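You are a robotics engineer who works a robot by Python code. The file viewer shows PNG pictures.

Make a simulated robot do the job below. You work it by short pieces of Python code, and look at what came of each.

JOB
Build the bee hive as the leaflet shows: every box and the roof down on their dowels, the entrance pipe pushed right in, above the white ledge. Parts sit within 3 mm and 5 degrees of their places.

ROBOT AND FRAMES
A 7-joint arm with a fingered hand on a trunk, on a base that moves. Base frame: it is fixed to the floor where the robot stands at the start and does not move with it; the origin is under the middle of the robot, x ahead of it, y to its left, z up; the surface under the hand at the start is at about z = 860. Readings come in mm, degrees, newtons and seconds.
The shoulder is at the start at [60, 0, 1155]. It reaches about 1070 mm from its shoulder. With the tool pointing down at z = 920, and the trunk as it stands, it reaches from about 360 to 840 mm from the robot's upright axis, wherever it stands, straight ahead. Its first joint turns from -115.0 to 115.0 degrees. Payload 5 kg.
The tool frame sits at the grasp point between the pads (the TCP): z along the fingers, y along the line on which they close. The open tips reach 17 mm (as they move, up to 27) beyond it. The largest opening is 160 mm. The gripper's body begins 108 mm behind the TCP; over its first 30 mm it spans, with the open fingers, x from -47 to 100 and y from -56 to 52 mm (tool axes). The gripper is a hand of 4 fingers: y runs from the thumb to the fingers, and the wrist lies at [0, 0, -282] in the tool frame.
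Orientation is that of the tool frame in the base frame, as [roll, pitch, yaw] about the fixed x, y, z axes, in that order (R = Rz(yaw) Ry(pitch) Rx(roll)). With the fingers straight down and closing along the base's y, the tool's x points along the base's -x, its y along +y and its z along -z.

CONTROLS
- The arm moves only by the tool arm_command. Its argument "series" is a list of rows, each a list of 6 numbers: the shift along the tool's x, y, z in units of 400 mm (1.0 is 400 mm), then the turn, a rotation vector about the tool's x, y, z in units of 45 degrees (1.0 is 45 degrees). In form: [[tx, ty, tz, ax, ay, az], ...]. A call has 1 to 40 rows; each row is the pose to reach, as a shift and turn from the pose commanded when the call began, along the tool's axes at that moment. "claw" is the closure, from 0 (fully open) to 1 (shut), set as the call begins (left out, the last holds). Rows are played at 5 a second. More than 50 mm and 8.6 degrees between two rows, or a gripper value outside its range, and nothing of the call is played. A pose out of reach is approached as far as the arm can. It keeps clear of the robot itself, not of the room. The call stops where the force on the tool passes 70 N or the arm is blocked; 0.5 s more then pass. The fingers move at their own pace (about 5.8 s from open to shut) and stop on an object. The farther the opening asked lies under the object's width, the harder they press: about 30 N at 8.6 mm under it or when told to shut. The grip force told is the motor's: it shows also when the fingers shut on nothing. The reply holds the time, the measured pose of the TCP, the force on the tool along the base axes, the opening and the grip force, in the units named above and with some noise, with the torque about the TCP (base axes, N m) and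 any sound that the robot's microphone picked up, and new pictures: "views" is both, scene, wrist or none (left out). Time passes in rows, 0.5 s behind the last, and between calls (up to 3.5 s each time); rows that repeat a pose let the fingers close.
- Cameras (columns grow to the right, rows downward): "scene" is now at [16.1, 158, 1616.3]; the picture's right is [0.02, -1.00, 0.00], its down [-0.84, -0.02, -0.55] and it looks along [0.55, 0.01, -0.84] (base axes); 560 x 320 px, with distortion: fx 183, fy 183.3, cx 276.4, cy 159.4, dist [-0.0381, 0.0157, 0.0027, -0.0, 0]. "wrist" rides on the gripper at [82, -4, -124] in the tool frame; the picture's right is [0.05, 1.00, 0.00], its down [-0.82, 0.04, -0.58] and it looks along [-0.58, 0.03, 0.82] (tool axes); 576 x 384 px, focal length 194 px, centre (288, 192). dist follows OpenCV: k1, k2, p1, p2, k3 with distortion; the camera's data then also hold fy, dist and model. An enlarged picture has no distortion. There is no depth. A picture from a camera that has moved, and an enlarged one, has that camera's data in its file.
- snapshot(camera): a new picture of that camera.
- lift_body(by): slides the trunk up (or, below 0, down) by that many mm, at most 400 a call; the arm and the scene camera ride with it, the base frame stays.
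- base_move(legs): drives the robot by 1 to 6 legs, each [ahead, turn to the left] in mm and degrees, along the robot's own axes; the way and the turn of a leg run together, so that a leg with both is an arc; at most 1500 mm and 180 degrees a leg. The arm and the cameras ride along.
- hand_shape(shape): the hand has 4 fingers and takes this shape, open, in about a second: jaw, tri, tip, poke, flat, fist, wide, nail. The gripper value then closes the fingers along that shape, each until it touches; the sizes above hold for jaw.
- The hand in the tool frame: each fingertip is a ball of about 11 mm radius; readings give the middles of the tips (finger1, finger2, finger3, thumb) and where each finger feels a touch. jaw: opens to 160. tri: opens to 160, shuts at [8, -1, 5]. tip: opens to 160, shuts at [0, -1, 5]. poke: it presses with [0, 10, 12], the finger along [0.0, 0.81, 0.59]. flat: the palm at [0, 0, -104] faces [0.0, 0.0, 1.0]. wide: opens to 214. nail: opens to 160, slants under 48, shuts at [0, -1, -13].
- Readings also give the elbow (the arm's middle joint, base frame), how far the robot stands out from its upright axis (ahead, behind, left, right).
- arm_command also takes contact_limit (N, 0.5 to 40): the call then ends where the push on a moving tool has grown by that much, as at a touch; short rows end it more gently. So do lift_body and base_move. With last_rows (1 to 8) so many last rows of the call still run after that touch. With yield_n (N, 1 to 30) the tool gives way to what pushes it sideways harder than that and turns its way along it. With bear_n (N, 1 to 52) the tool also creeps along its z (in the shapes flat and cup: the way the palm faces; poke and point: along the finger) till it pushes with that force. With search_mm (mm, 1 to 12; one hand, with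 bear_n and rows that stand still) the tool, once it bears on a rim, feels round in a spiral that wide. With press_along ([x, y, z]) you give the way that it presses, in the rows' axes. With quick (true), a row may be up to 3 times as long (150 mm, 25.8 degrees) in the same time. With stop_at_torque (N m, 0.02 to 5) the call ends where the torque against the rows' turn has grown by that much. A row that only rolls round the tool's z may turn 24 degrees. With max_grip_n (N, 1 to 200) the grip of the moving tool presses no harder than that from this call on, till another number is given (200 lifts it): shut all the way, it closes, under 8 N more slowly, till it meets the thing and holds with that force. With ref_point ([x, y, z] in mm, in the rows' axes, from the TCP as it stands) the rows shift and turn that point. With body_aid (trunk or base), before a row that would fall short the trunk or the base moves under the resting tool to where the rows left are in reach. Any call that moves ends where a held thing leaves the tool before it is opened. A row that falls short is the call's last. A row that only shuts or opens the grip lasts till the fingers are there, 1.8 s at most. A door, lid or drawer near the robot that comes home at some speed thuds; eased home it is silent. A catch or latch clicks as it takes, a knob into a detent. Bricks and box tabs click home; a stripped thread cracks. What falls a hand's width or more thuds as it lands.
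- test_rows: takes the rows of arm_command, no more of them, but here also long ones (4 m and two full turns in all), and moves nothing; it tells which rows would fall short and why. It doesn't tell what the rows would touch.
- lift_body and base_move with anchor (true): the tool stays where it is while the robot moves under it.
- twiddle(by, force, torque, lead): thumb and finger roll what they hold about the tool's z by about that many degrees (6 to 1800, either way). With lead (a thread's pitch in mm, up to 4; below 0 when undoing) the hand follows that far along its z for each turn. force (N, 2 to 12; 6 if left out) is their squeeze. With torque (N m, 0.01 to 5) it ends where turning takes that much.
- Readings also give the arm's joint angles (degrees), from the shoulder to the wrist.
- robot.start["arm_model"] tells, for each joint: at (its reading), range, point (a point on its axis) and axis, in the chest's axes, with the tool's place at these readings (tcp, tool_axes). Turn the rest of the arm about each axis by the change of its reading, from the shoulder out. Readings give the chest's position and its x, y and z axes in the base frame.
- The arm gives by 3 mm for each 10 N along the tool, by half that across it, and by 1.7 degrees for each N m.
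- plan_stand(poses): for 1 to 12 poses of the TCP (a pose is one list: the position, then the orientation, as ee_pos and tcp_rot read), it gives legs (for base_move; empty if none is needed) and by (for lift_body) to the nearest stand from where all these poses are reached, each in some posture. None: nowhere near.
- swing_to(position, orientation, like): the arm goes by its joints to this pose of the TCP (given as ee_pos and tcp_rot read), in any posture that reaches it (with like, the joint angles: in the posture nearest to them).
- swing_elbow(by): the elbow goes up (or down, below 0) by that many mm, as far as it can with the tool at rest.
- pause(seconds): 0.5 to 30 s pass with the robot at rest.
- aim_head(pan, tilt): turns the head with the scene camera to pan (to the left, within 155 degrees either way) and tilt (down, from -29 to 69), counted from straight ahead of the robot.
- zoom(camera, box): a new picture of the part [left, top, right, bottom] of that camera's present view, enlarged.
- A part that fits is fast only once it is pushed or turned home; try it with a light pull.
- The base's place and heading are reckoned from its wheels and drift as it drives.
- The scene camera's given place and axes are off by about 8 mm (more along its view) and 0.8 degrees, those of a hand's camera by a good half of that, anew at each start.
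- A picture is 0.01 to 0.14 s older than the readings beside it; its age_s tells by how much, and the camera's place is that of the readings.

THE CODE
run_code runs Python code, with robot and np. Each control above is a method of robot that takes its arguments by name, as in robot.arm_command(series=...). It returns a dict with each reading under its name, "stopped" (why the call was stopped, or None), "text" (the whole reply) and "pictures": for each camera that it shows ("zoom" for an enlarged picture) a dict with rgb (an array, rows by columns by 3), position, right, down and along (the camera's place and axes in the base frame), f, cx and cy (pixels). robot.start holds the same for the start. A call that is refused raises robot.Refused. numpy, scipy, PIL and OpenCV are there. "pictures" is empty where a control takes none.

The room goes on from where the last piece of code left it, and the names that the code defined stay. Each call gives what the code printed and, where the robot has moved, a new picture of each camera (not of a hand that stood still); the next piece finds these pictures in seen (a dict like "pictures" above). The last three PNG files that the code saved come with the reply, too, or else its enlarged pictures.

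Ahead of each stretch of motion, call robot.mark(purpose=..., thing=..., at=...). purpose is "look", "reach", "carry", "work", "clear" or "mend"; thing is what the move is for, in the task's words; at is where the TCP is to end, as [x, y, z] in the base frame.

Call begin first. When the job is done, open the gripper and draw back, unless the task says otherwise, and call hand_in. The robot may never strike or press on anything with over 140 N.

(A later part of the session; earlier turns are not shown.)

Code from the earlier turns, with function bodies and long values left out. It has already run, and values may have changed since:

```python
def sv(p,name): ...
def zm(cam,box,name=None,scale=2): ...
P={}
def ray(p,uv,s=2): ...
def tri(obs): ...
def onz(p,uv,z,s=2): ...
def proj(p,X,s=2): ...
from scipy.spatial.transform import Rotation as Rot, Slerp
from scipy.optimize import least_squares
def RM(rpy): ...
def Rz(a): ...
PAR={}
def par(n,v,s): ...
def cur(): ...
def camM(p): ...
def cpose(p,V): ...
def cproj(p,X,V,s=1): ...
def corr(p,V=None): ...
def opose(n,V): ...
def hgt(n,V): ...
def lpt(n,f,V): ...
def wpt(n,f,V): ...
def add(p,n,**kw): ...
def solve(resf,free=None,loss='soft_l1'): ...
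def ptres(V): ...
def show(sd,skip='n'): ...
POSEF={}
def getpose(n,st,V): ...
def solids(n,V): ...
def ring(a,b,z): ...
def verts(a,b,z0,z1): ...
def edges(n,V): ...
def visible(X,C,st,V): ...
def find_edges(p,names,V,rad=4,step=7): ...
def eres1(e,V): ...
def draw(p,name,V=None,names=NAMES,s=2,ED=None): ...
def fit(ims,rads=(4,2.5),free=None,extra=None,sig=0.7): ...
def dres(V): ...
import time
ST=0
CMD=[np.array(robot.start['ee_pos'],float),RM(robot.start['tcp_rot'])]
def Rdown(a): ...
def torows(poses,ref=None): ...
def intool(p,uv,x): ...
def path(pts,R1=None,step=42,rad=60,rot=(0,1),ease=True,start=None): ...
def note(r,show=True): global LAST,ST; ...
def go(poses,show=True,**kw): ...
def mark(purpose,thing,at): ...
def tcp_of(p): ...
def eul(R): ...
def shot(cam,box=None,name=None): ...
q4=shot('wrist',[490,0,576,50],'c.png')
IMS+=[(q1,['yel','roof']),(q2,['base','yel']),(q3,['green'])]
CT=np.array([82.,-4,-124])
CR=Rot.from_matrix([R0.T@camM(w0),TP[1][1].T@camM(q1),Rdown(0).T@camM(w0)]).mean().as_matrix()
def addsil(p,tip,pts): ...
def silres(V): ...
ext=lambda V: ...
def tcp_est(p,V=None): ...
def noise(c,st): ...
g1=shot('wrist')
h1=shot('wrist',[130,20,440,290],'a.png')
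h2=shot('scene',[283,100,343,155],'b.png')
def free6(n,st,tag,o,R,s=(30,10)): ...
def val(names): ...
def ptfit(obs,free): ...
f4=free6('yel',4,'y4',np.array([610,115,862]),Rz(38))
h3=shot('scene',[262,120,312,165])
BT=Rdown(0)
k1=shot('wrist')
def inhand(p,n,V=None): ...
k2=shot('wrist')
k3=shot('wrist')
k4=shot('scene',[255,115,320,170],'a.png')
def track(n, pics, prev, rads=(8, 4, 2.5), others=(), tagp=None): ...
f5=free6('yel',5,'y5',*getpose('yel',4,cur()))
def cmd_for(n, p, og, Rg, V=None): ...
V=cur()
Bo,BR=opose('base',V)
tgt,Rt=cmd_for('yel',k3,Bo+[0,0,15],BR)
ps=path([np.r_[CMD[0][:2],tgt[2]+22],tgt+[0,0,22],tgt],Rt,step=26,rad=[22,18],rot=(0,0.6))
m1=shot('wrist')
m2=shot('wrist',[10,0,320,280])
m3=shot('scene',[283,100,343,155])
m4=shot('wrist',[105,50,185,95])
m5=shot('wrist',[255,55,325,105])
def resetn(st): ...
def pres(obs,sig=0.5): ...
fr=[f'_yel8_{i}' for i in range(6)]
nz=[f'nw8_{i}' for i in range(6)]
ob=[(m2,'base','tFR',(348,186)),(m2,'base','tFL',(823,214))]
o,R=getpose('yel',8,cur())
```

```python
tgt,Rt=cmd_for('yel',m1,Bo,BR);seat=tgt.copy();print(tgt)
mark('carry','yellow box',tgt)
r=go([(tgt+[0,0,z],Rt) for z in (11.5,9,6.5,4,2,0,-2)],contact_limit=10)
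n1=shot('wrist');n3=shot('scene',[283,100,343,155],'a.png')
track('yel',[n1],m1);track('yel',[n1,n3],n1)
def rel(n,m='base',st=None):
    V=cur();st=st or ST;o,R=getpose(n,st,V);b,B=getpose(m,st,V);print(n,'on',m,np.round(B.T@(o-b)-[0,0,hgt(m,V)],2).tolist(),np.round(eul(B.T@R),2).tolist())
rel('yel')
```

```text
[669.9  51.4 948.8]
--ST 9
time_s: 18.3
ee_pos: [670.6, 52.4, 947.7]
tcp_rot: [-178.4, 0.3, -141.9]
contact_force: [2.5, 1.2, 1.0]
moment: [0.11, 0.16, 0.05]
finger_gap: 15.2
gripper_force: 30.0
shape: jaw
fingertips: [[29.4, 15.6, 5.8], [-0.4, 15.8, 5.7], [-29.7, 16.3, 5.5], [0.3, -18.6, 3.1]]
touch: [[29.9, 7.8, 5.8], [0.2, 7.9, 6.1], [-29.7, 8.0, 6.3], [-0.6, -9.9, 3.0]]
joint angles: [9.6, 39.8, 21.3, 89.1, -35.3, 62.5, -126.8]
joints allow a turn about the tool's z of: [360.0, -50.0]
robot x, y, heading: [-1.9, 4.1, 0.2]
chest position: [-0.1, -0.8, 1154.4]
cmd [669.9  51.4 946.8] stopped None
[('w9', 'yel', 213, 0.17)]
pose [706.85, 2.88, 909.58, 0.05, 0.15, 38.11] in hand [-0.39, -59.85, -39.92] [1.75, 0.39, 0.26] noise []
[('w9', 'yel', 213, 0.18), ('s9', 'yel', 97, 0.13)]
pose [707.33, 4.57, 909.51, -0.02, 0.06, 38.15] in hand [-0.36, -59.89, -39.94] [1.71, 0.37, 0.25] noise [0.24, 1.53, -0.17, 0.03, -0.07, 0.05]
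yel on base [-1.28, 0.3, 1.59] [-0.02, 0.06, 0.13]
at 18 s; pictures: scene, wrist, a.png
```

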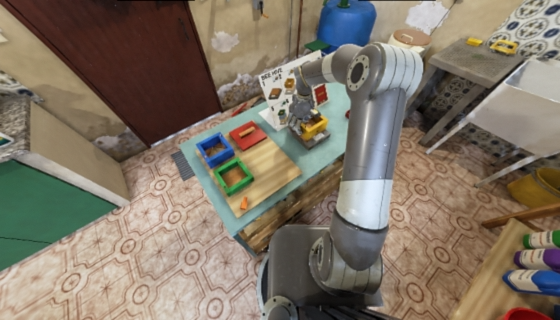

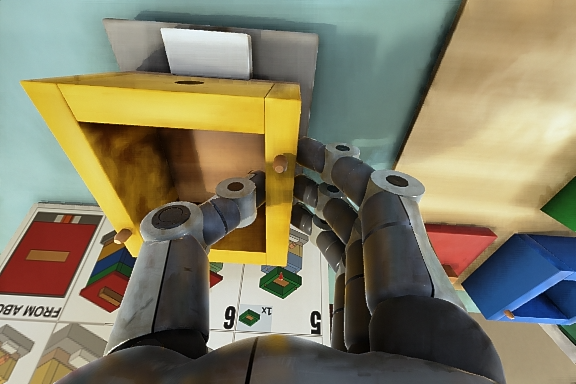

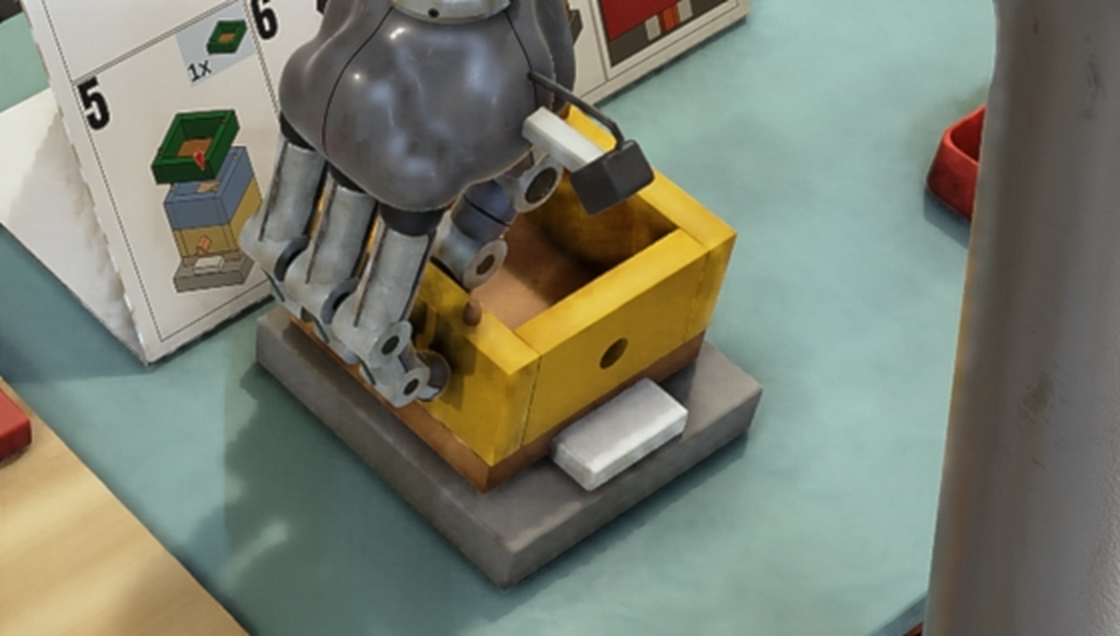

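```python
u=BR[:,0];v=BR[:,1]
tgt=CMD[0]+0.5*u+[0,0,-6.5]
mark('work','yellow box',tgt)
r=go(path([tgt],step=2.5,ease=False),contact_limit=24)
n2=shot('wrist');n3=shot('scene',[283,100,343,155]);n4=shot('scene',[298,125,332,148],'a.png');n5=shot('wrist',[100,45,320,115],'b.png')
track('yel',[n2],n1);track('yel',[n2,n3],n2);rel('yel')
```

```text
--ST 10
time_s: 19.2
ee_pos: [670.8, 52.5, 947.2]
tcp_rot: [-178.4, 0.4, -142.1]
contact_force: [-1.5, -0.7, 14.3]
moment: [0.13, 0.17, 0.02]
finger_gap: 15.2
gripper_force: 30.1
shape: jaw
fingertips: [[29.4, 15.6, 5.8], [0.0, 16.7, 5.4], [-29.7, 16.3, 5.5], [0.3, -18.6, 3.1]]
touch: [[30.1, 7.8, 6.3], [-0.5, 8.4, 6.2], [-30.6, 8.0, 5.5], [0.1, -9.9, 2.3]]
joint angles: [9.4, 40.0, 21.2, 88.9, -35.3, 62.4, -126.6]
joints allow a turn about the tool's z of: [360.0, -50.0]
robot x, y, heading: [-2.0, 4.1, 0.2]
chest position: [-0.3, 0.1, 1154.2]
cmd [670.3  51.7 940.3] stopped None
[('w10', 'yel', 214, 0.17)]
pose [707.53, 3.34, 910.62, 0.05, 0.14, 38.23] in hand [-0.51, -59.76, -39.55] [1.88, 0.49, 0.33] noise []
[('w10', 'yel', 214, 0.17), ('s10', 'yel', 96, 0.14)]
pose [707.04, 4.69, 909.62, 0.04, 0.08, 38.24] in hand [-0.49, -59.79, -39.57] [1.84, 0.48, 0.32] noise [-0.58, 1.22, -1.01, 0.04, -0.02, 0.01]
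yel on base [-1.43, 0.57, 1.71] [0.04, 0.08, 0.22]
at 19 s; pictures: scene, wrist, a.png, b.png
```

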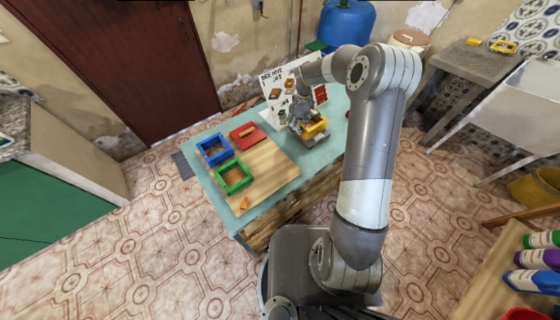

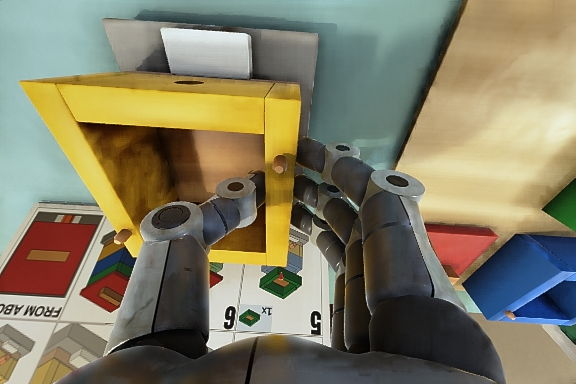

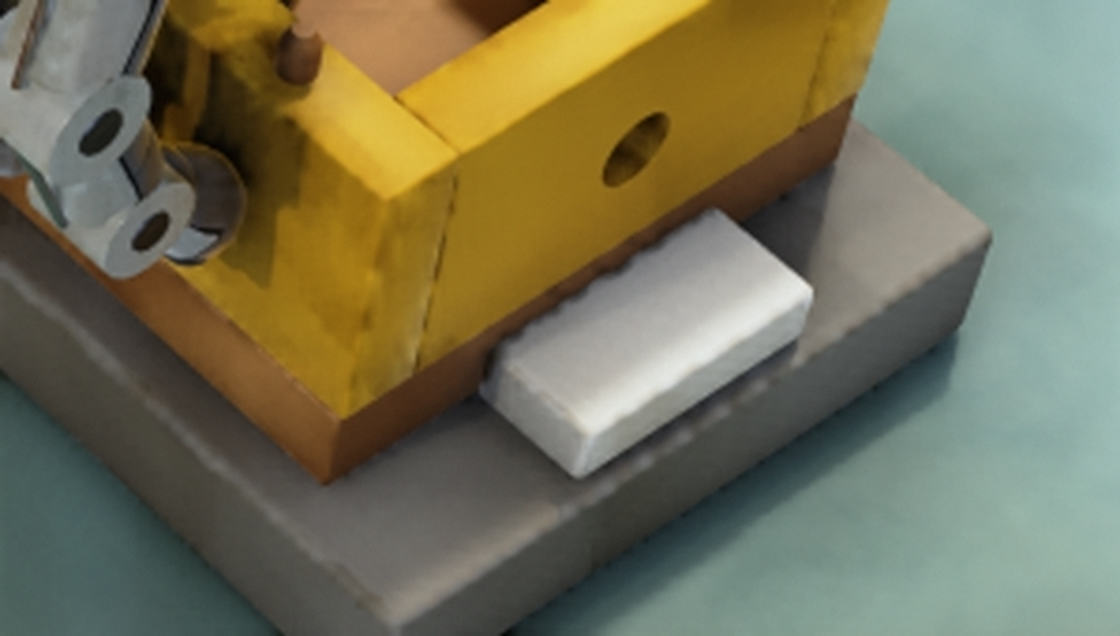

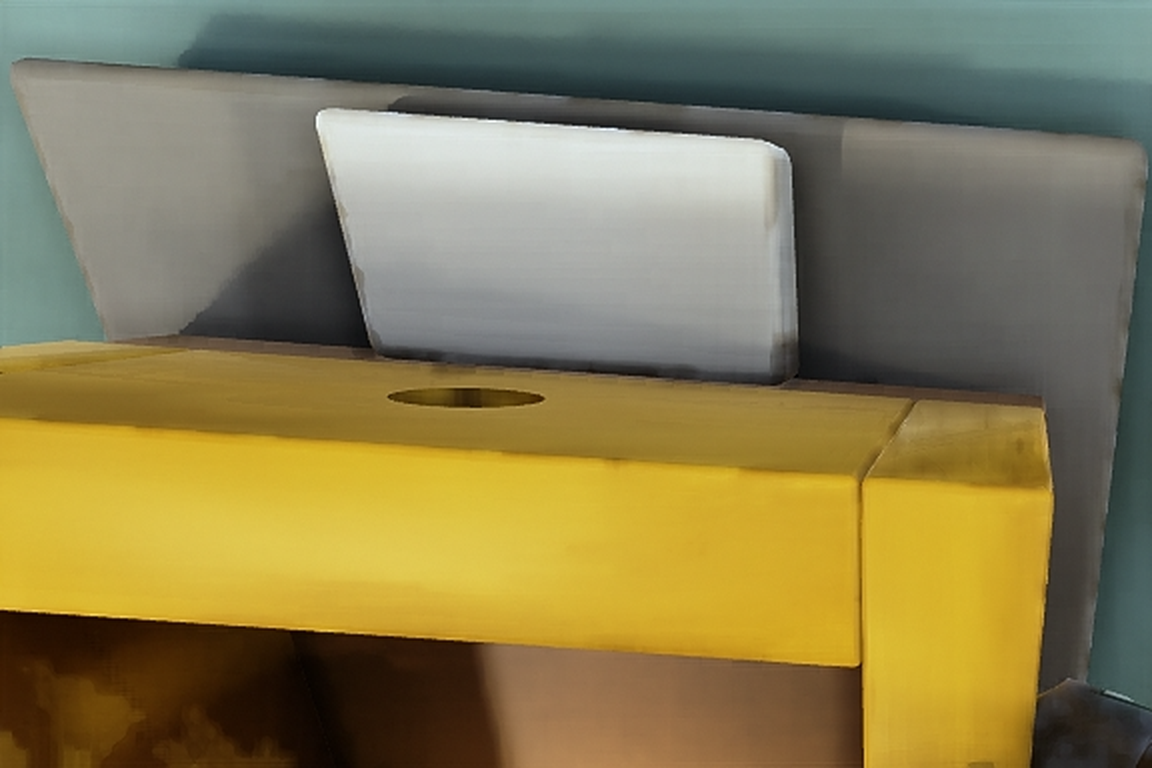

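```python
seat=CMD[0].copy();seat[2]=946.8
tgt=seat+[0,0,3.7]
mark('work','yellow box',tgt)
r=go([(seat+[0,0,z],CMD[1]) for z in (-2,1.5,3.7)])
n6=shot('wrist');n7=shot('scene',[283,100,343,155]);n8=shot('scene',[298,125,332,148],'a.png')
track('yel',[n6],n2);track('yel',[n6,n7],n6);rel('yel')
```

```text
--ST 11
time_s: 20.1
ee_pos: [669.5, 53.0, 950.7]
tcp_rot: [-178.4, 0.2, -142.1]
contact_force: [0.7, 0.0, -2.1]
moment: [0.12, 0.1, 0.07]
finger_gap: 14.9
gripper_force: 29.9
shape: jaw
fingertips: [[29.4, 15.6, 5.8], [0.0, 16.7, 5.4], [-29.7, 16.3, 5.5], [-0.5, -18.7, 3.6]]
touch: [[29.6, 8.2, 5.8], [0.1, 8.4, 5.9], [-30.9, 7.6, 6.8], [-0.1, -10.3, 3.4]]
joint angles: [9.5, 39.6, 21.3, 88.9, -35.3, 63.1, -127.0]
joints allow a turn about the tool's z of: [360.0, -50.0]
robot x, y, heading: [-1.9, 4.1, 0.2]
chest position: [0.6, -0.4, 1154.5]
cmd [670.3  51.7 950.5] stopped None
[('w11', 'yel', 211, 0.18)]
pose [708.14, 4.66, 911.36, 1.22, -0.09, 37.97] in hand [-0.4, -59.41, -41.29] [2.92, 0.14, 0.12] noise []
[('w11', 'yel', 211, 0.18), ('s11', 'yel', 98, 0.11)]
pose [707.57, 4.99, 910.62, 1.21, -0.13, 38.0] in hand [-0.38, -59.42, -41.3] [2.9, 0.12, 0.12] noise [-0.62, 0.21, -0.74, 0.03, -0.01, 0.03]
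yel on base [-0.83, 0.49, 2.7] [1.21, -0.13, -0.01]
at 20 s; pictures: scene, wrist, a.png
```

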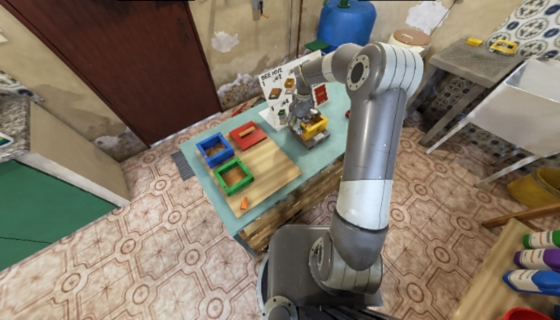

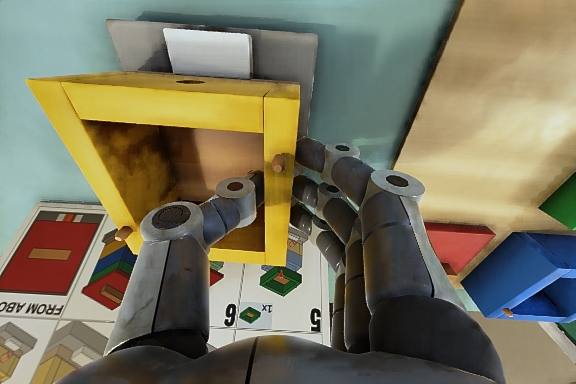

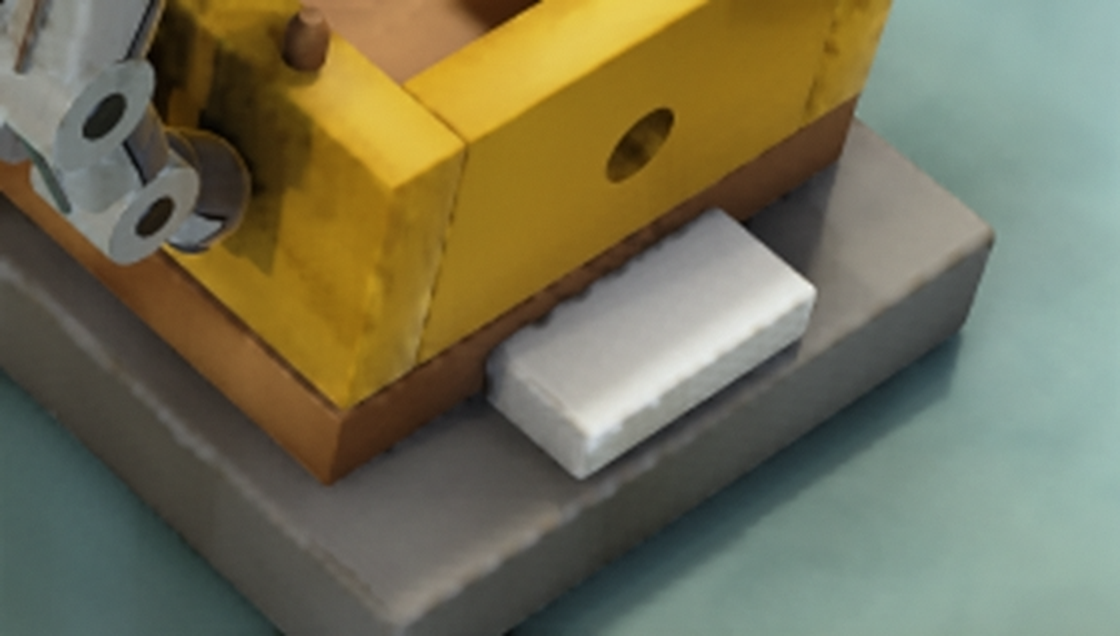

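```python
tgt=seat+[0,0,-8.5]
mark('work','yellow box',tgt)
r=go([(seat+[0,0,z],CMD[1]) for z in (0,-4.5,-8.5)],contact_limit=28)
n9=shot('wrist');n10=shot('scene',[283,100,343,155]);n8=shot('scene',[298,125,332,148],'a.png')
def snoise(st):
    for i in range(6):
        if f'ns{st}_{i}' not in PAR: par(f'ns{st}_{i}',0,0.6 if i<3 else 0.03)
    return [f'ns{st}_{i}' for i in range(6)]
# pipe model: origin at the shoulder's middle, x toward the spigot
par('_pS',12.7,1.5);par('_pL',28,4);par('_pLs',22,6)
def hexpt(V,k,end): a=np.radians(60*k);return np.array([-V['_pL'] if end else 0,V['_pS']*np.cos(a),V['_pS']*np.sin(a)])
par('_px',298,30);par('_py',307,30);par('_pa',-7,10);par('_pz',0,1.5)
def pipe0(V): return np.array([V['_px'],V['_py'],V['zb']+V['_pz']+V['_pS']*np.sin(np.pi/3)]),Rz(V['_pa'])
PO=[(P['pipe'],(1,0),(500,286)),(P['pipe'],(2,0),(573,294)),(P['pipe'],(1,1),(460,448)),(P['pipe'],(2,1),(535,459)),(P['pipe'],(3,0),(620,323)),(P['pipe'],(3,1),(581,486)),(P['pipe'],(0,1),(433,466)),(P['pipe'],(0,0),(475,303)),(P['pipe'],(4,1),(556,502)),(q4,'tip',(287,364)),(q4,(0,0),(750,236)),(q4,(1,0),(929,105))]
def ppt(V,f): return np.array([V['_pLs'],0,0]) if f=='tip' else hexpt(V,*f)
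def pf(V):
    o,R=pipe0(V);return np.concatenate([(cproj(p,o+R@ppt(V,f),V)-np.array(uv)/2)/(1 if p['cam']=='s' else 4) for p,f,uv in PO])
fr=['_pS','_pL','_pLs','_px','_py','_pa','_pz'];s,sd=solve(pf,fr);show(sd);print(pf(cur()))
V=cur();o,R=pipe0(V)
print(robot.test_rows(series=torows([(np.array([600,110,1020]),CMD[1]),(o+R@[-16,0,70],R@BT),(o+R@[-16,0,5],R@BT)]))['text'])
```

```text
--ST 12
time_s: 21.0
ee_pos: [670.1, 52.9, 948.0]
tcp_rot: [-178.1, 0.4, -142.0]
contact_force: [-1.9, 1.7, 16.5]
moment: [0.01, 0.11, 0.05]
finger_gap: 15.0
gripper_force: 29.7
shape: jaw
fingertips: [[29.4, 15.6, 5.8], [0.0, 16.7, 5.4], [-29.7, 16.3, 5.5], [-0.5, -18.7, 3.6]]
touch: [[29.9, 7.7, 6.2], [0.3, 8.3, 5.8], [-30.2, 8.5, 5.7], [-0.5, -9.8, 3.1]]
joint angles: [9.4, 39.9, 21.2, 89.1, -35.4, 62.2, -126.4]
joints allow a turn about the tool's z of: [360.0, -50.0]
robot x, y, heading: [-1.9, 4.1, 0.2]
chest position: [-1.2, 0.4, 1154.7]
cmd [670.3  51.7 938.3] stopped None
_pS 12.56±0.13; _pL 28.13±0.22; _pLs 24.03±0.44; _px 294.52±0.14; _py 304.09±0.15; _pa -6.78±0.35; _pz -0.43±0.31
[-0.1 -0.6  0.2  0.1 -0.4  0.4 -0.3 -0.2 -0.1 -0.3  0.5 -0.3  0.2 -0.  -0.5  0.4 -0.5  0.  -0.1 -0.2 -0.2 -0.7 -0.2 -0.5]
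every row is in reach
fingertips at the last pose, as now bent (base frame): [[251.0, 327.0, 877.0], [281.0, 324.0, 877.0], [311.0, 320.0, 876.0], [277.0, 289.0, 878.0]]
at 21 s; pictures: scene, wrist, a.png
```

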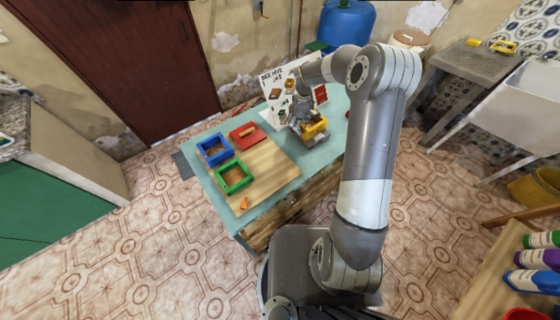

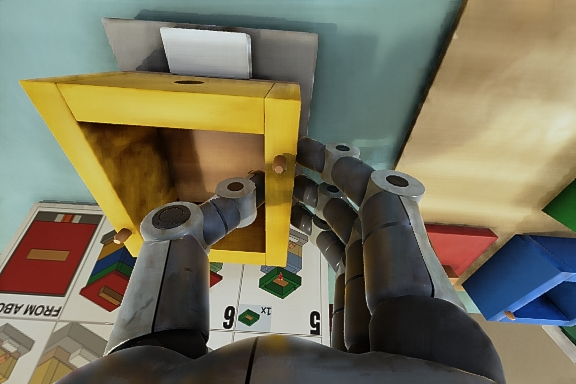

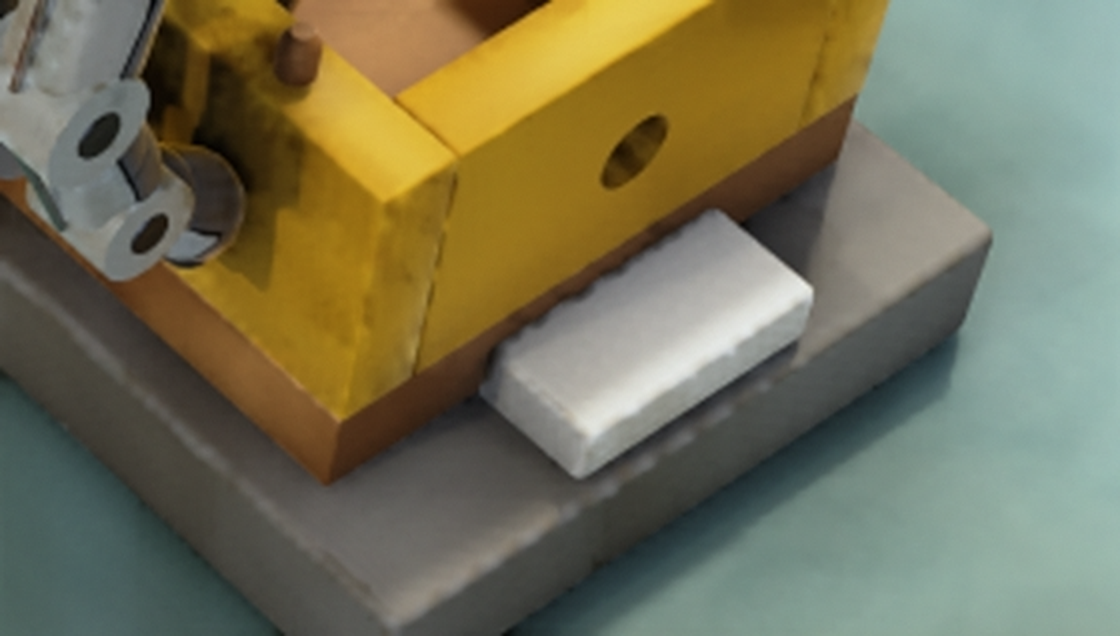

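```python
tgt=seat+[-25,18,72]
mark('clear','yellow box',tgt)
r=go([(seat+[0,0,z],CMD[1]) for z in (-4,-0.5)],claw=0.5,show=False);print(r['finger_gap'],r['gripper_force'],r['contact_force'])
if r['gripper_force']<3:
    r=go(path([seat+[0,0,62],tgt],step=26,rad=22),show=False);print(r['finger_gap'],r['stopped'])
    r=robot.hand_shape(shape='tip');note(r)
    o1=shot('wrist');o2=shot('wrist',[80,60,330,300],'a.png');o3=shot('scene',[283,100,343,155],'b.png')
```

```text
29.2 0.1 [0.5, -0.1, 0.6]
79.2 None
--ST 15
time_s: 24.4
ee_pos: [645.5, 70.7, 1018.5]
tcp_rot: [-178.4, -0.1, -142.0]
contact_force: [0.2, 0.3, 0.3]
moment: [0.03, 0.0, -0.02]
finger_gap: 158.6
gripper_force: 0.1
shape: tip
fingertips: [[30.0, 118.0, -9.0], [-0.1, 90.1, 6.4], [-30.0, 121.6, -11.8], [0.0, -90.2, 5.3]]
joint angles: [9.3, 31.9, 23.0, 91.1, -34.7, 69.7, -128.7]
robot x, y, heading: [-1.9, 4.1, 0.2]
chest position: [0.3, 0.3, 1153.8]
at 24 s; pictures: scene, wrist, a.png, b.png
```

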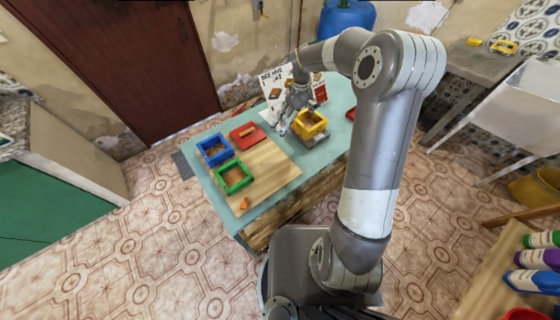

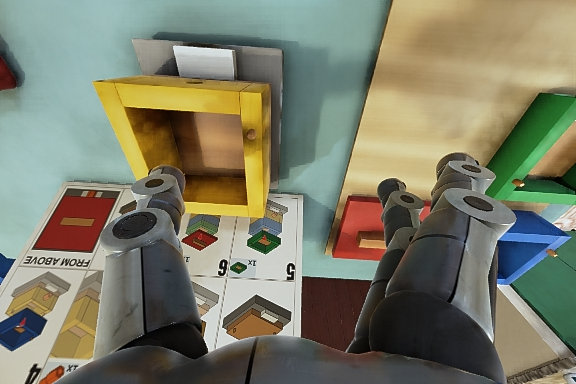

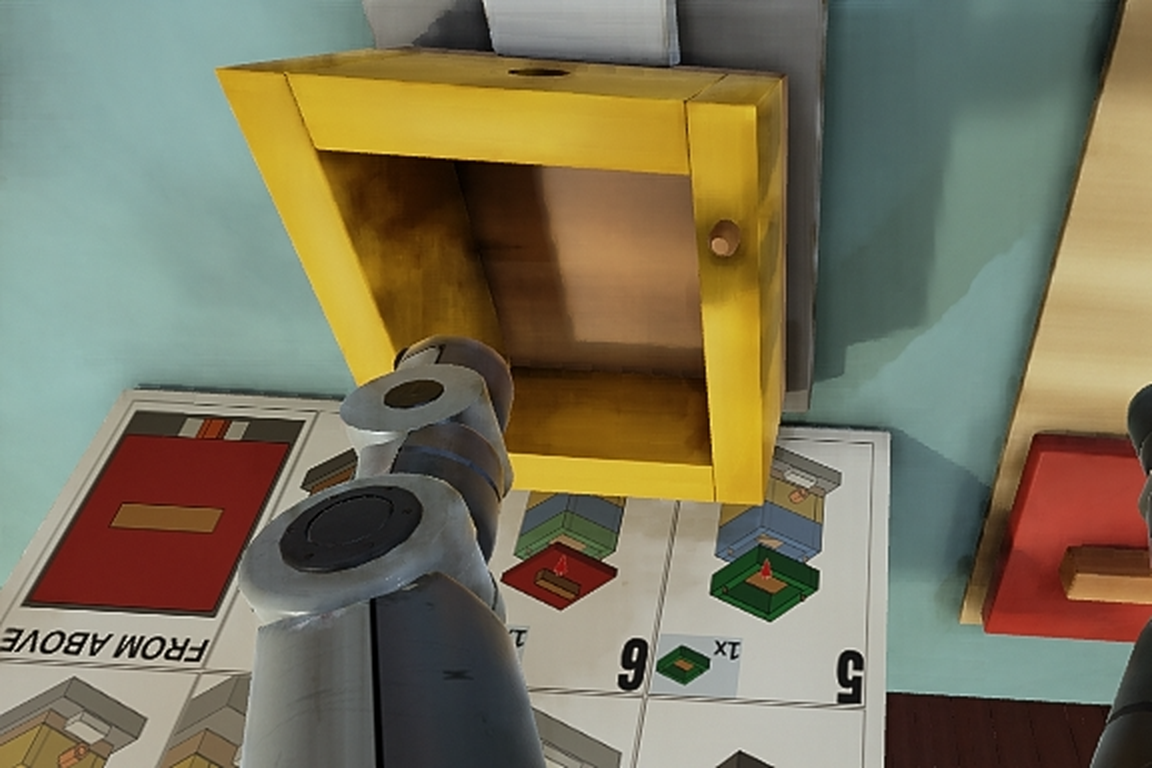

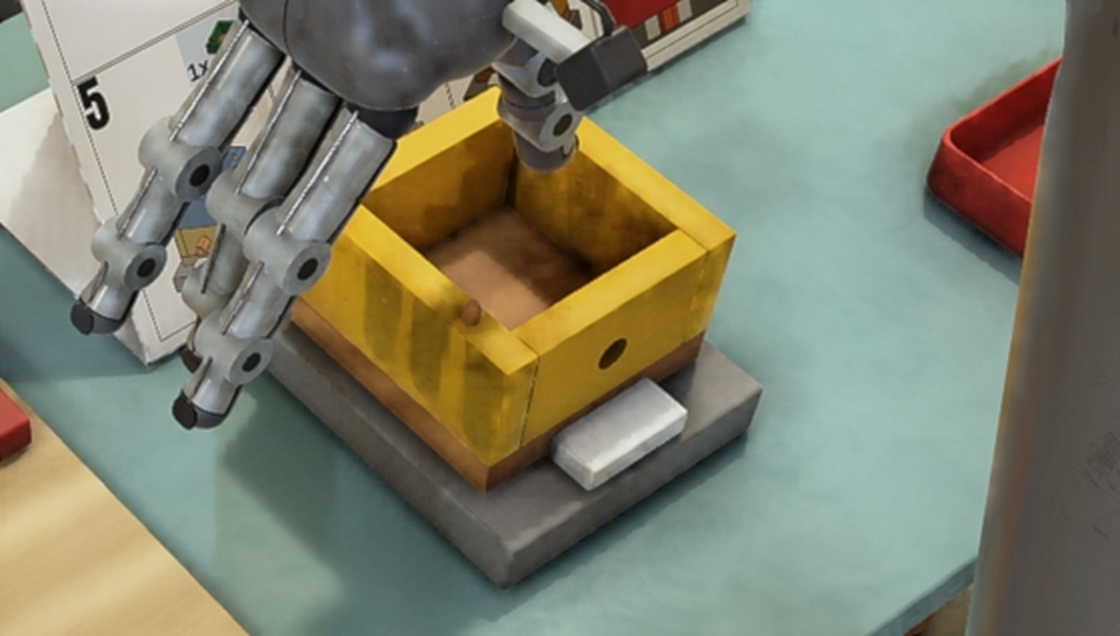

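```python
fy=free6('yel',12,'yP',Bo+[0,0,0.1],BR);
fit([(o1,['yel']),(o2,['yel']),(o3,['yel','base'])],rads=(5,2.5),free=fy+[f'nw15_{i}' for i in range(6)]);print(val(fy),val([f'nw15_{i}' for i in range(6)]),o3['position']);rel('yel')
V=cur();o,R=pipe0(V)
tgt=o+R@[-16.5,1,55]
mark('reach','entrance pipe',tgt)
ps=path([tgt+[0,0,65],tgt],R@BT,step=36,rad=60,rot=(0,0.85));print(len(ps))
r=go(ps,claw=0.72)
p1=shot('wrist');p2=shot('wrist',[240,125,340,215],'a.png');p3=shot('scene',[205,150,285,215],'b.png')
```

```text
[('w15', 'yel', 160, 0.23), ('w15', 'yel', 255, 0.32), ('s15', 'yel', 153, 0.13), ('s15', 'base', 45, 0.19)]
[706.11, 5.28, 910.12, 0.27, 0.13, 38.09] [-3.0, 0.77, -1.05, -0.03, -0.29, -0.06] [  16.1  158.1 1616.2]
yel on base [-1.81, 1.61, 2.21] [0.27, 0.13, 0.07]
16
--ST 16
time_s: 28.1
ee_pos: [279.8, 310.0, 932.0]
tcp_rot: [179.8, -0.1, 173.1]
contact_force: [-0.4, -0.4, 0.5]
moment: [0.01, -0.01, -0.02]
finger_gap: 45.1
gripper_force: 0.0
shape: tip
fingertips: [[30.9, 123.6, -13.9], [-0.3, 31.9, 5.7], [-29.8, 124.4, -14.3], [-0.8, -34.8, 3.7]]
joint angles: [-25.6, 15.9, 31.2, 132.9, -24.5, 39.6, -25.6]
joints allow a turn about the tool's z of: [240.0, -170.0]
robot x, y, heading: [-1.9, 4.1, 0.2]
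chest position: [0.2, 0.3, 1153.8]
cmd [278.2 307.  932. ] stopped None
at 28 s; pictures: scene, wrist, a.png, b.png
```

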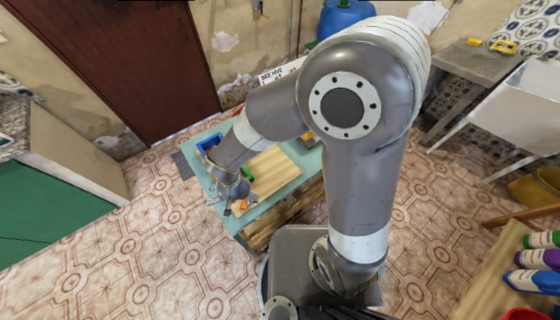

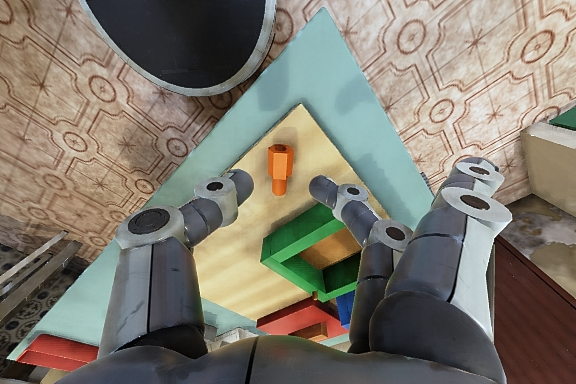

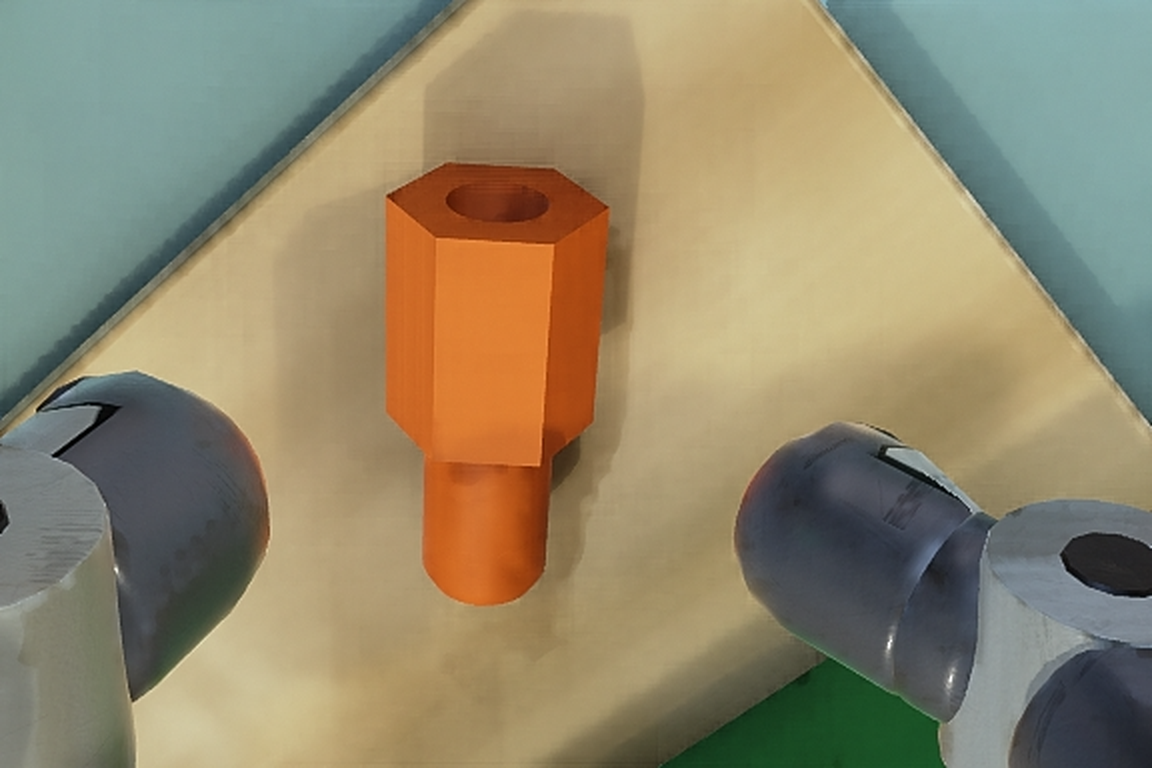

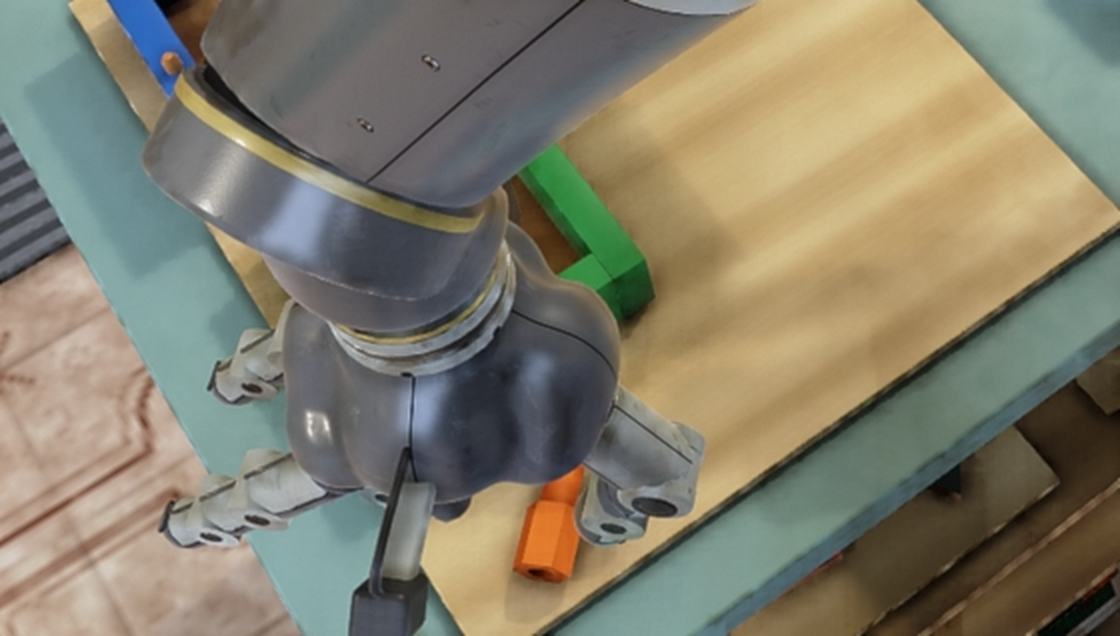

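```python
p4=shot('wrist',[250,195,380,310])
PO+=[(p2,(1,1),(554,244)),(p2,(2,1),(436,237)),(p2,(0,1),(610,209)),(p2,(3,1),(386,196)),(p2,(5,1),(554,168)),(p2,(4,1),(448,162)),(p2,(1,0),(540,466)),(p2,(2,0),(432,461)),(p2,(0,0),(593,421)),(p2,(3,0),(386,411))]
def pf(V):
    o,R=pipe0(V);return np.concatenate([(cproj(p,o+R@ppt(V,f),V)-np.array(uv)/2)/(3 if p is q4 else 0.7) for p,f,uv in PO])
PAR['_pz'][2]=0.5
# placed yellow: on the base, small play
par('_ya',0,0.5);par('_yb',0,0.5);par('_yr',0,0.3)
def yplaced(V,st):
    o,R=opose('base',V);return o+R@np.array([V['_ya'],V['_yb'],0]),R@Rz(V['_yr'])
POSEF[('yel',12)]=yplaced
o,R=np.array(val(fy[:3])),None
PAR['basex'][0],PAR['basey'][0],PAR['zf'][0]=o
G=IMS+[(h1,['yel','base']),(h2,['yel','base']),(h3,['yel']),(o1,['yel','green','roof']),(o2,['yel']),(o3,['yel','base']),(p4,['green']),(n9,['yel']),(g1,['green','roof']),(k1,['green'])]
s,sd=solve(pf,[f'nw16_{i}' for i in range(6)])
glob=[k for k in PAR if not k.startswith(('_','n'))]+f4+['_ya','_yb','_yr','_pS','_pL','_pLs','_px','_py','_pa','_pz']+[f'nw{s}_{i}' for s in (0,1,3,4,5,12,15,16) for i in range(6)]+snoise(4)+snoise(15)
t0=time.time();sd=fit(G,rads=(4,2.5),free=glob,extra=lambda V:np.r_[ext(V),pf(V)]);show(sd);print(time.time()-t0)
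for s_ in (0,1,3,4,5,12,15,16): print(s_,val([f'nw{s_}_{i}' for i in range(6)]))
V=cur();o,R=pipe0(V);te,Re=tcp_est(p2);print(te,CMD[0],Re.T@(o-te),eul(BT@Re.T@R),pf(V)[-20:])
```

```text
[('s0', 'base', 129, 0.17), ('s0', 'yel', 253, 0.12), ('s0', 'blue', 244, 0.16), ('s0', 'green', 265, 0.18), ('s0', 'roof', 206, 0.37), ('w0', 'base', 113, 0.13), ('w0', 'yel', 324, 0.12), ('w0', 'roof', 227, 0.29), ('w1', 'yel', 269, 0.11), ('w1', 'roof', 118, 0.36), ('w1', 'base', 139, 0.12), ('w1', 'yel', 121, 0.14), ('w1', 'green', 206, 0.29), ('w4', 'yel', 165, 0.24), ('w4', 'base', 118, 0.4), ('s4', 'yel', 146, 0.14), ('s4', 'base', 75, 0.11), ('s4', 'yel', 201, 0.13), ('w15', 'yel', 160, 0.16), ('w15', 'green', 66, 0.13), ('w15', 'roof', 44, 0.13), ('w15', 'yel', 255, 0.18), ('s15', 'yel', 154, 0.12), ('s15', 'base', 30, 0.15), ('w16', 'green', 199, 0.27), ('w12', 'yel', 214, 0.17), ('w3', 'green', 75, 0.27), ('w3', 'roof', 52, 0.12), ('w5', 'green', 92, 0.21)]
sp0 3.19±1.09; sr0 0.44±0.03; sp1 -6.83±0.77; sr1 -0.39±0.06; sp2 -7.31±1.88; sr2 0.54±0.08; wp0 2.76±0.28; wr0 0.19±0.05; wp1 -2.67±0.42; wr1 0.18±0.08; wp2 -2.40±0.96; wr2 -0.51±0.08; W 135.72±0.30; t 17.70±0.04; hy 59.59±0.16; hb 59.21±0.20; hg 39.19±0.12; zb 867.62±1.19; zf 909.44±1.15; da 34.75±0.20; db 58.92±0.21; dh 9.75±0.25; RW 151.14±0.34; rh 17.01±0.12; HL 88.98±0.27; HW 21.73±0.12; HH 22.28±0.09; hz 28.35±0.61; fh 19.66±0.10; basex 708.22±0.75; basey 4.70±0.59; basea 37.99±0.10; yelx 533.57±0.51; yely 215.07±0.55; yela 37.88±0.10; bluex 558.91±0.74; bluey 475.78±0.98; bluea 37.90±0.11; greenx 416.74±0.64; greeny 365.26±0.79; greena 37.82±0.10; roofx 673.57±0.68; roofy 327.87±0.76; roofa 37.89±0.11; rt 11.86±0.43; _y40 614.47±0.60; _y41 122.97±0.52; _y42 864.38±1.21; _y43 4.14±0.09; _y44 -0.07±0.07; _y45 38.94±0.12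; _ya -0.36±0.21; _yb 0.17±0.18; _yr 0.03±0.06; _pS 12.66±0.07; _pL 28.01±0.12; _pLs 24.03±0.34; _px 295.54±0.73; _py 303.45±0.76; _pa -6.92±0.19; _pz -0.34±0.20
8.190551519393921
0 [0.94, 1.02, 1.01, -0.08, 0.05, -0.06]
1 [-0.33, -0.68, 0.01, 0.05, -0.02, -0.02]
3 [-0.07, 0.43, 0.58, -0.04, 0.02, 0.03]
4 [0.66, -0.12, -0.46, -0.08, 0.02, -0.02]
5 [0.33, -0.16, 0.43, 0.11, 0.02, 0.03]
12 [-0.06, 0.52, -0.06, 0.06, -0.09, 0.01]
15 [-0.64, -0.28, -0.55, 0.14, -0.01, -0.0]
16 [-0.82, -0.55, -1.23, 0.14, 0.09, -0.1]
[280.1 309.1 931.6] [278.2 307.  932. ] [-16.2  -3.9  53.2] [-0.2 -0.2  0.1] [ 0.1  0.1  0.6  0.5 -0.3 -1.   0.2 -0.5 -0.1  0.4 -0.4  0.4  0.2 -0.1  0.5 -0.3 -0.6  0.9  0.2  0.6]
at 28 s; pictures: 099_zoom.png
```

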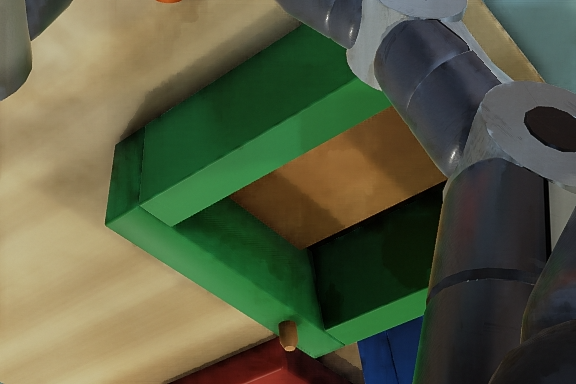

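```python
tgt=CMD[0]+Re@(Re.T@(o-te)-[-16.5,-0.6,5.3])
mark('reach','entrance pipe',tgt)
r=go(path([tgt],step=18),claw=0.76)
p5=shot('wrist',[235,140,345,250],'a.png')
```

```text
--ST 17
time_s: 29.4
ee_pos: [278.0, 305.2, 885.8]
tcp_rot: [179.9, -0.1, 173.1]
contact_force: [-0.3, -0.9, 6.0]
moment: [-0.1, -0.01, -0.01]
finger_gap: 38.3
gripper_force: 0.2
shape: tip
fingertips: [[29.2, 123.1, -13.2], [0.4, 29.2, 6.6], [-29.8, 124.4, -14.3], [-0.3, -30.9, 3.6]]
touch: [-, [-0.5, 27.8, 18.2], -, [-5.3, -35.1, 17.8]]
joint angles: [-29.8, 22.1, 26.7, 134.4, -29.3, 31.6, -17.3]
joints allow a turn about the tool's z of: [260.0, -180.0]
robot x, y, heading: [-1.9, 4.1, 0.2]
chest position: [0.1, 0.2, 1153.9]
cmd [277.4 304.  884.1] stopped None
at 29 s; pictures: scene, wrist, a.png
```

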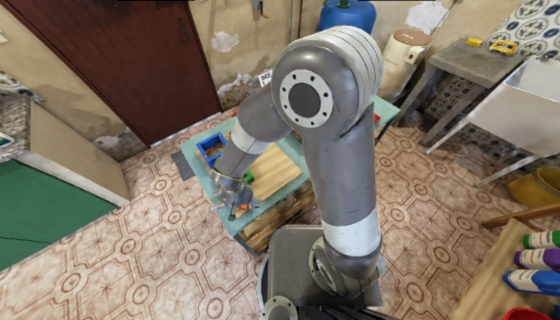

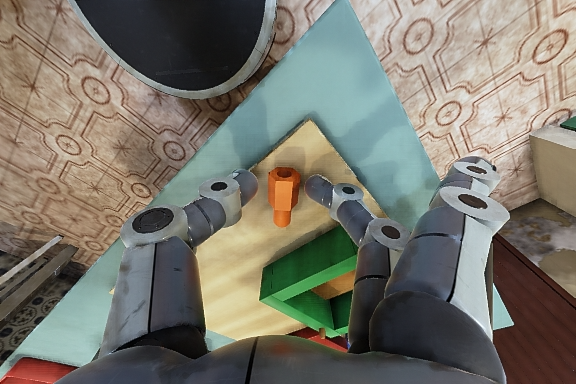

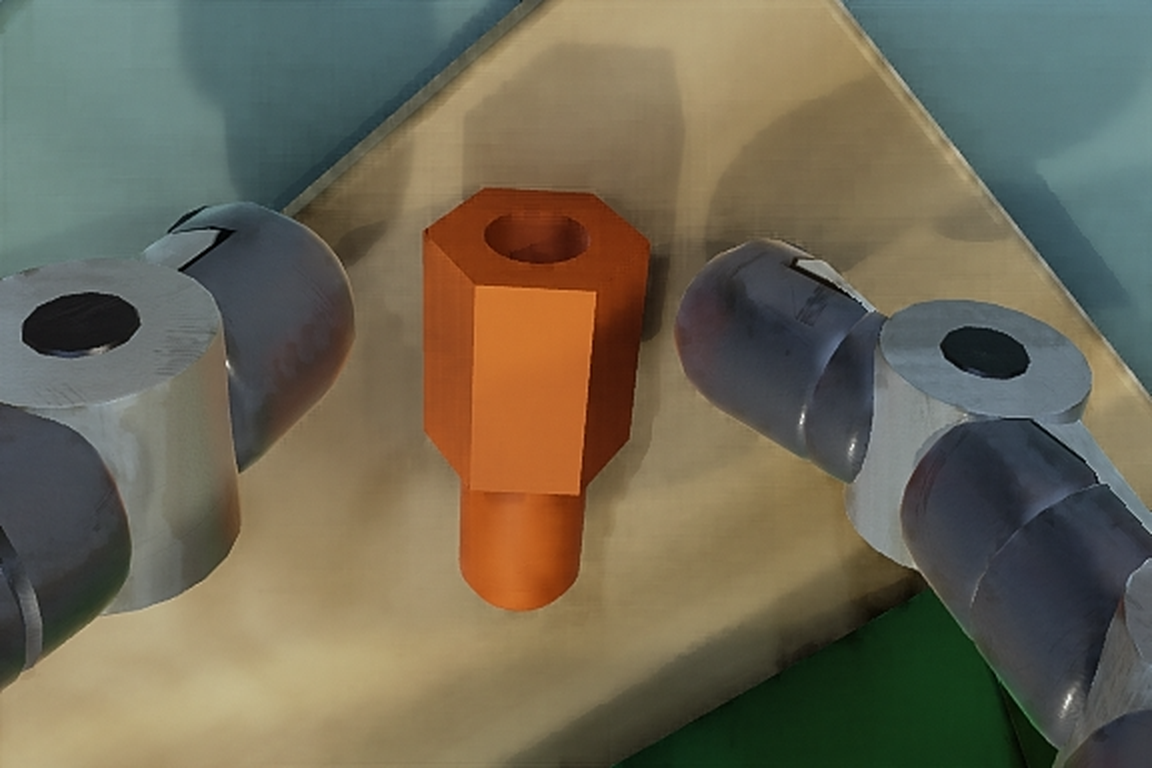

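```python
def camtool(V):
    return CT+CR@np.array([V['wp0'],V['wp1'],V['wp2']]),CR@Rot.from_rotvec(np.radians([V['wr0'],V['wr1'],V['wr2']])).as_matrix()
def tproj(p,X,V):
    c,M=camtool(V);v=(np.array(X)-c)@M;return np.stack([v[...,0]/v[...,2]*p['f']+p['cx'],v[...,1]/v[...,2]*p['f']+p['cy']],-1)
def pipe_in_hand(p,obs):
    V=cur()
    def f(x):
        R=BT.T@RM(x[3:]);return np.concatenate([tproj(p,x[:3]+R@ppt(V,k),V)-np.array(uv)/2 for k,uv in obs.items()])
    s=least_squares(f,[-16,0,6,0,0,0]);print('pipe in tool',np.round(s.x,2).tolist(),'rms',np.sqrt(np.mean(s.fun**2)).round(2));return s.x[:3],BT.T@RM(s.x[3:])
pt,pR=pipe_in_hand(p5,{(1,1):(596,293),(2,1):(475,286),(0,1):(651,244),(3,1):(423,232),(5,1):(594,193),(4,1):(485,187),(1,0):(578,495),(2,0):(470,490),(0,0):(629,440),(3,0):(424,431)})
tgt=CMD[0]+[0,0,1.8]+CMD[1][:,1]*np.clip(pt[1]+0.1,-2,2)
mark('reach','entrance pipe',tgt)
r=go([(tgt,CMD[1])]*5,claw=1,max_grip_n=20)
if r['gripper_force']>12:
    tgt=CMD[0]+[0,0,22];mark('carry','entrance pipe',tgt)
    r=go(path([tgt],step=10))
p6=shot('wrist',[235,140,345,250],'a.png')
```

```text
pipe in tool [-17.55, 0.42, 7.01, 0.23, 0.16, 0.17] rms 0.29
--ST 18
time_s: 30.9
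ee_pos: [277.4, 306.6, 886.7]
tcp_rot: [-179.9, -0.1, 173.2]
contact_force: [-0.3, -1.0, 2.2]
mean force: [-0.16, -0.8, 2.92]
moment: [-0.12, -0.01, 0.04]
finger_gap: 20.0
gripper_force: 20.4
shape: tip
fingertips: [[29.8, 111.1, -4.3], [0.4, 17.9, 5.9], [-30.5, 113.0, -5.5], [0.2, -23.5, 4.0]]
touch: [-, [0.0, 10.7, 5.9], -, [0.1, -15.9, 9.1]]
joint angles: [-29.9, 22.1, 26.6, 134.1, -29.4, 32.0, -17.4]
joints allow a turn about the tool's z of: [260.0, -180.0]
robot x, y, heading: [-1.9, 4.1, 0.2]
chest position: [0.2, 0.2, 1153.8]
cmd [277.4 304.5 885.9] stopped None
--ST 19
time_s: 32.0
ee_pos: [277.5, 306.4, 907.6]
tcp_rot: [179.9, 0.0, 173.0]
contact_force: [-0.1, 0.6, -0.3]
moment: [-0.01, 0.01, 0.0]
finger_gap: 19.3
gripper_force: 19.7
shape: tip
fingertips: [[30.1, 95.2, 4.5], [0.4, 17.9, 5.9], [-30.5, 97.2, 3.9], [0.7, -20.4, 3.3]]
touch: [-, [0.0, 10.9, 6.7], -, [-0.9, -12.7, 6.1]]
joint angles: [-27.7, 19.0, 29.0, 134.0, -27.1, 35.2, -21.0]
joints allow a turn about the tool's z of: [250.0, -180.0]
robot x, y, heading: [-1.9, 4.1, 0.2]
chest position: [0.1, 0.3, 1153.8]
cmd [277.4 304.5 907.9] stopped None
at 32 s; pictures: scene, wrist, a.png
```

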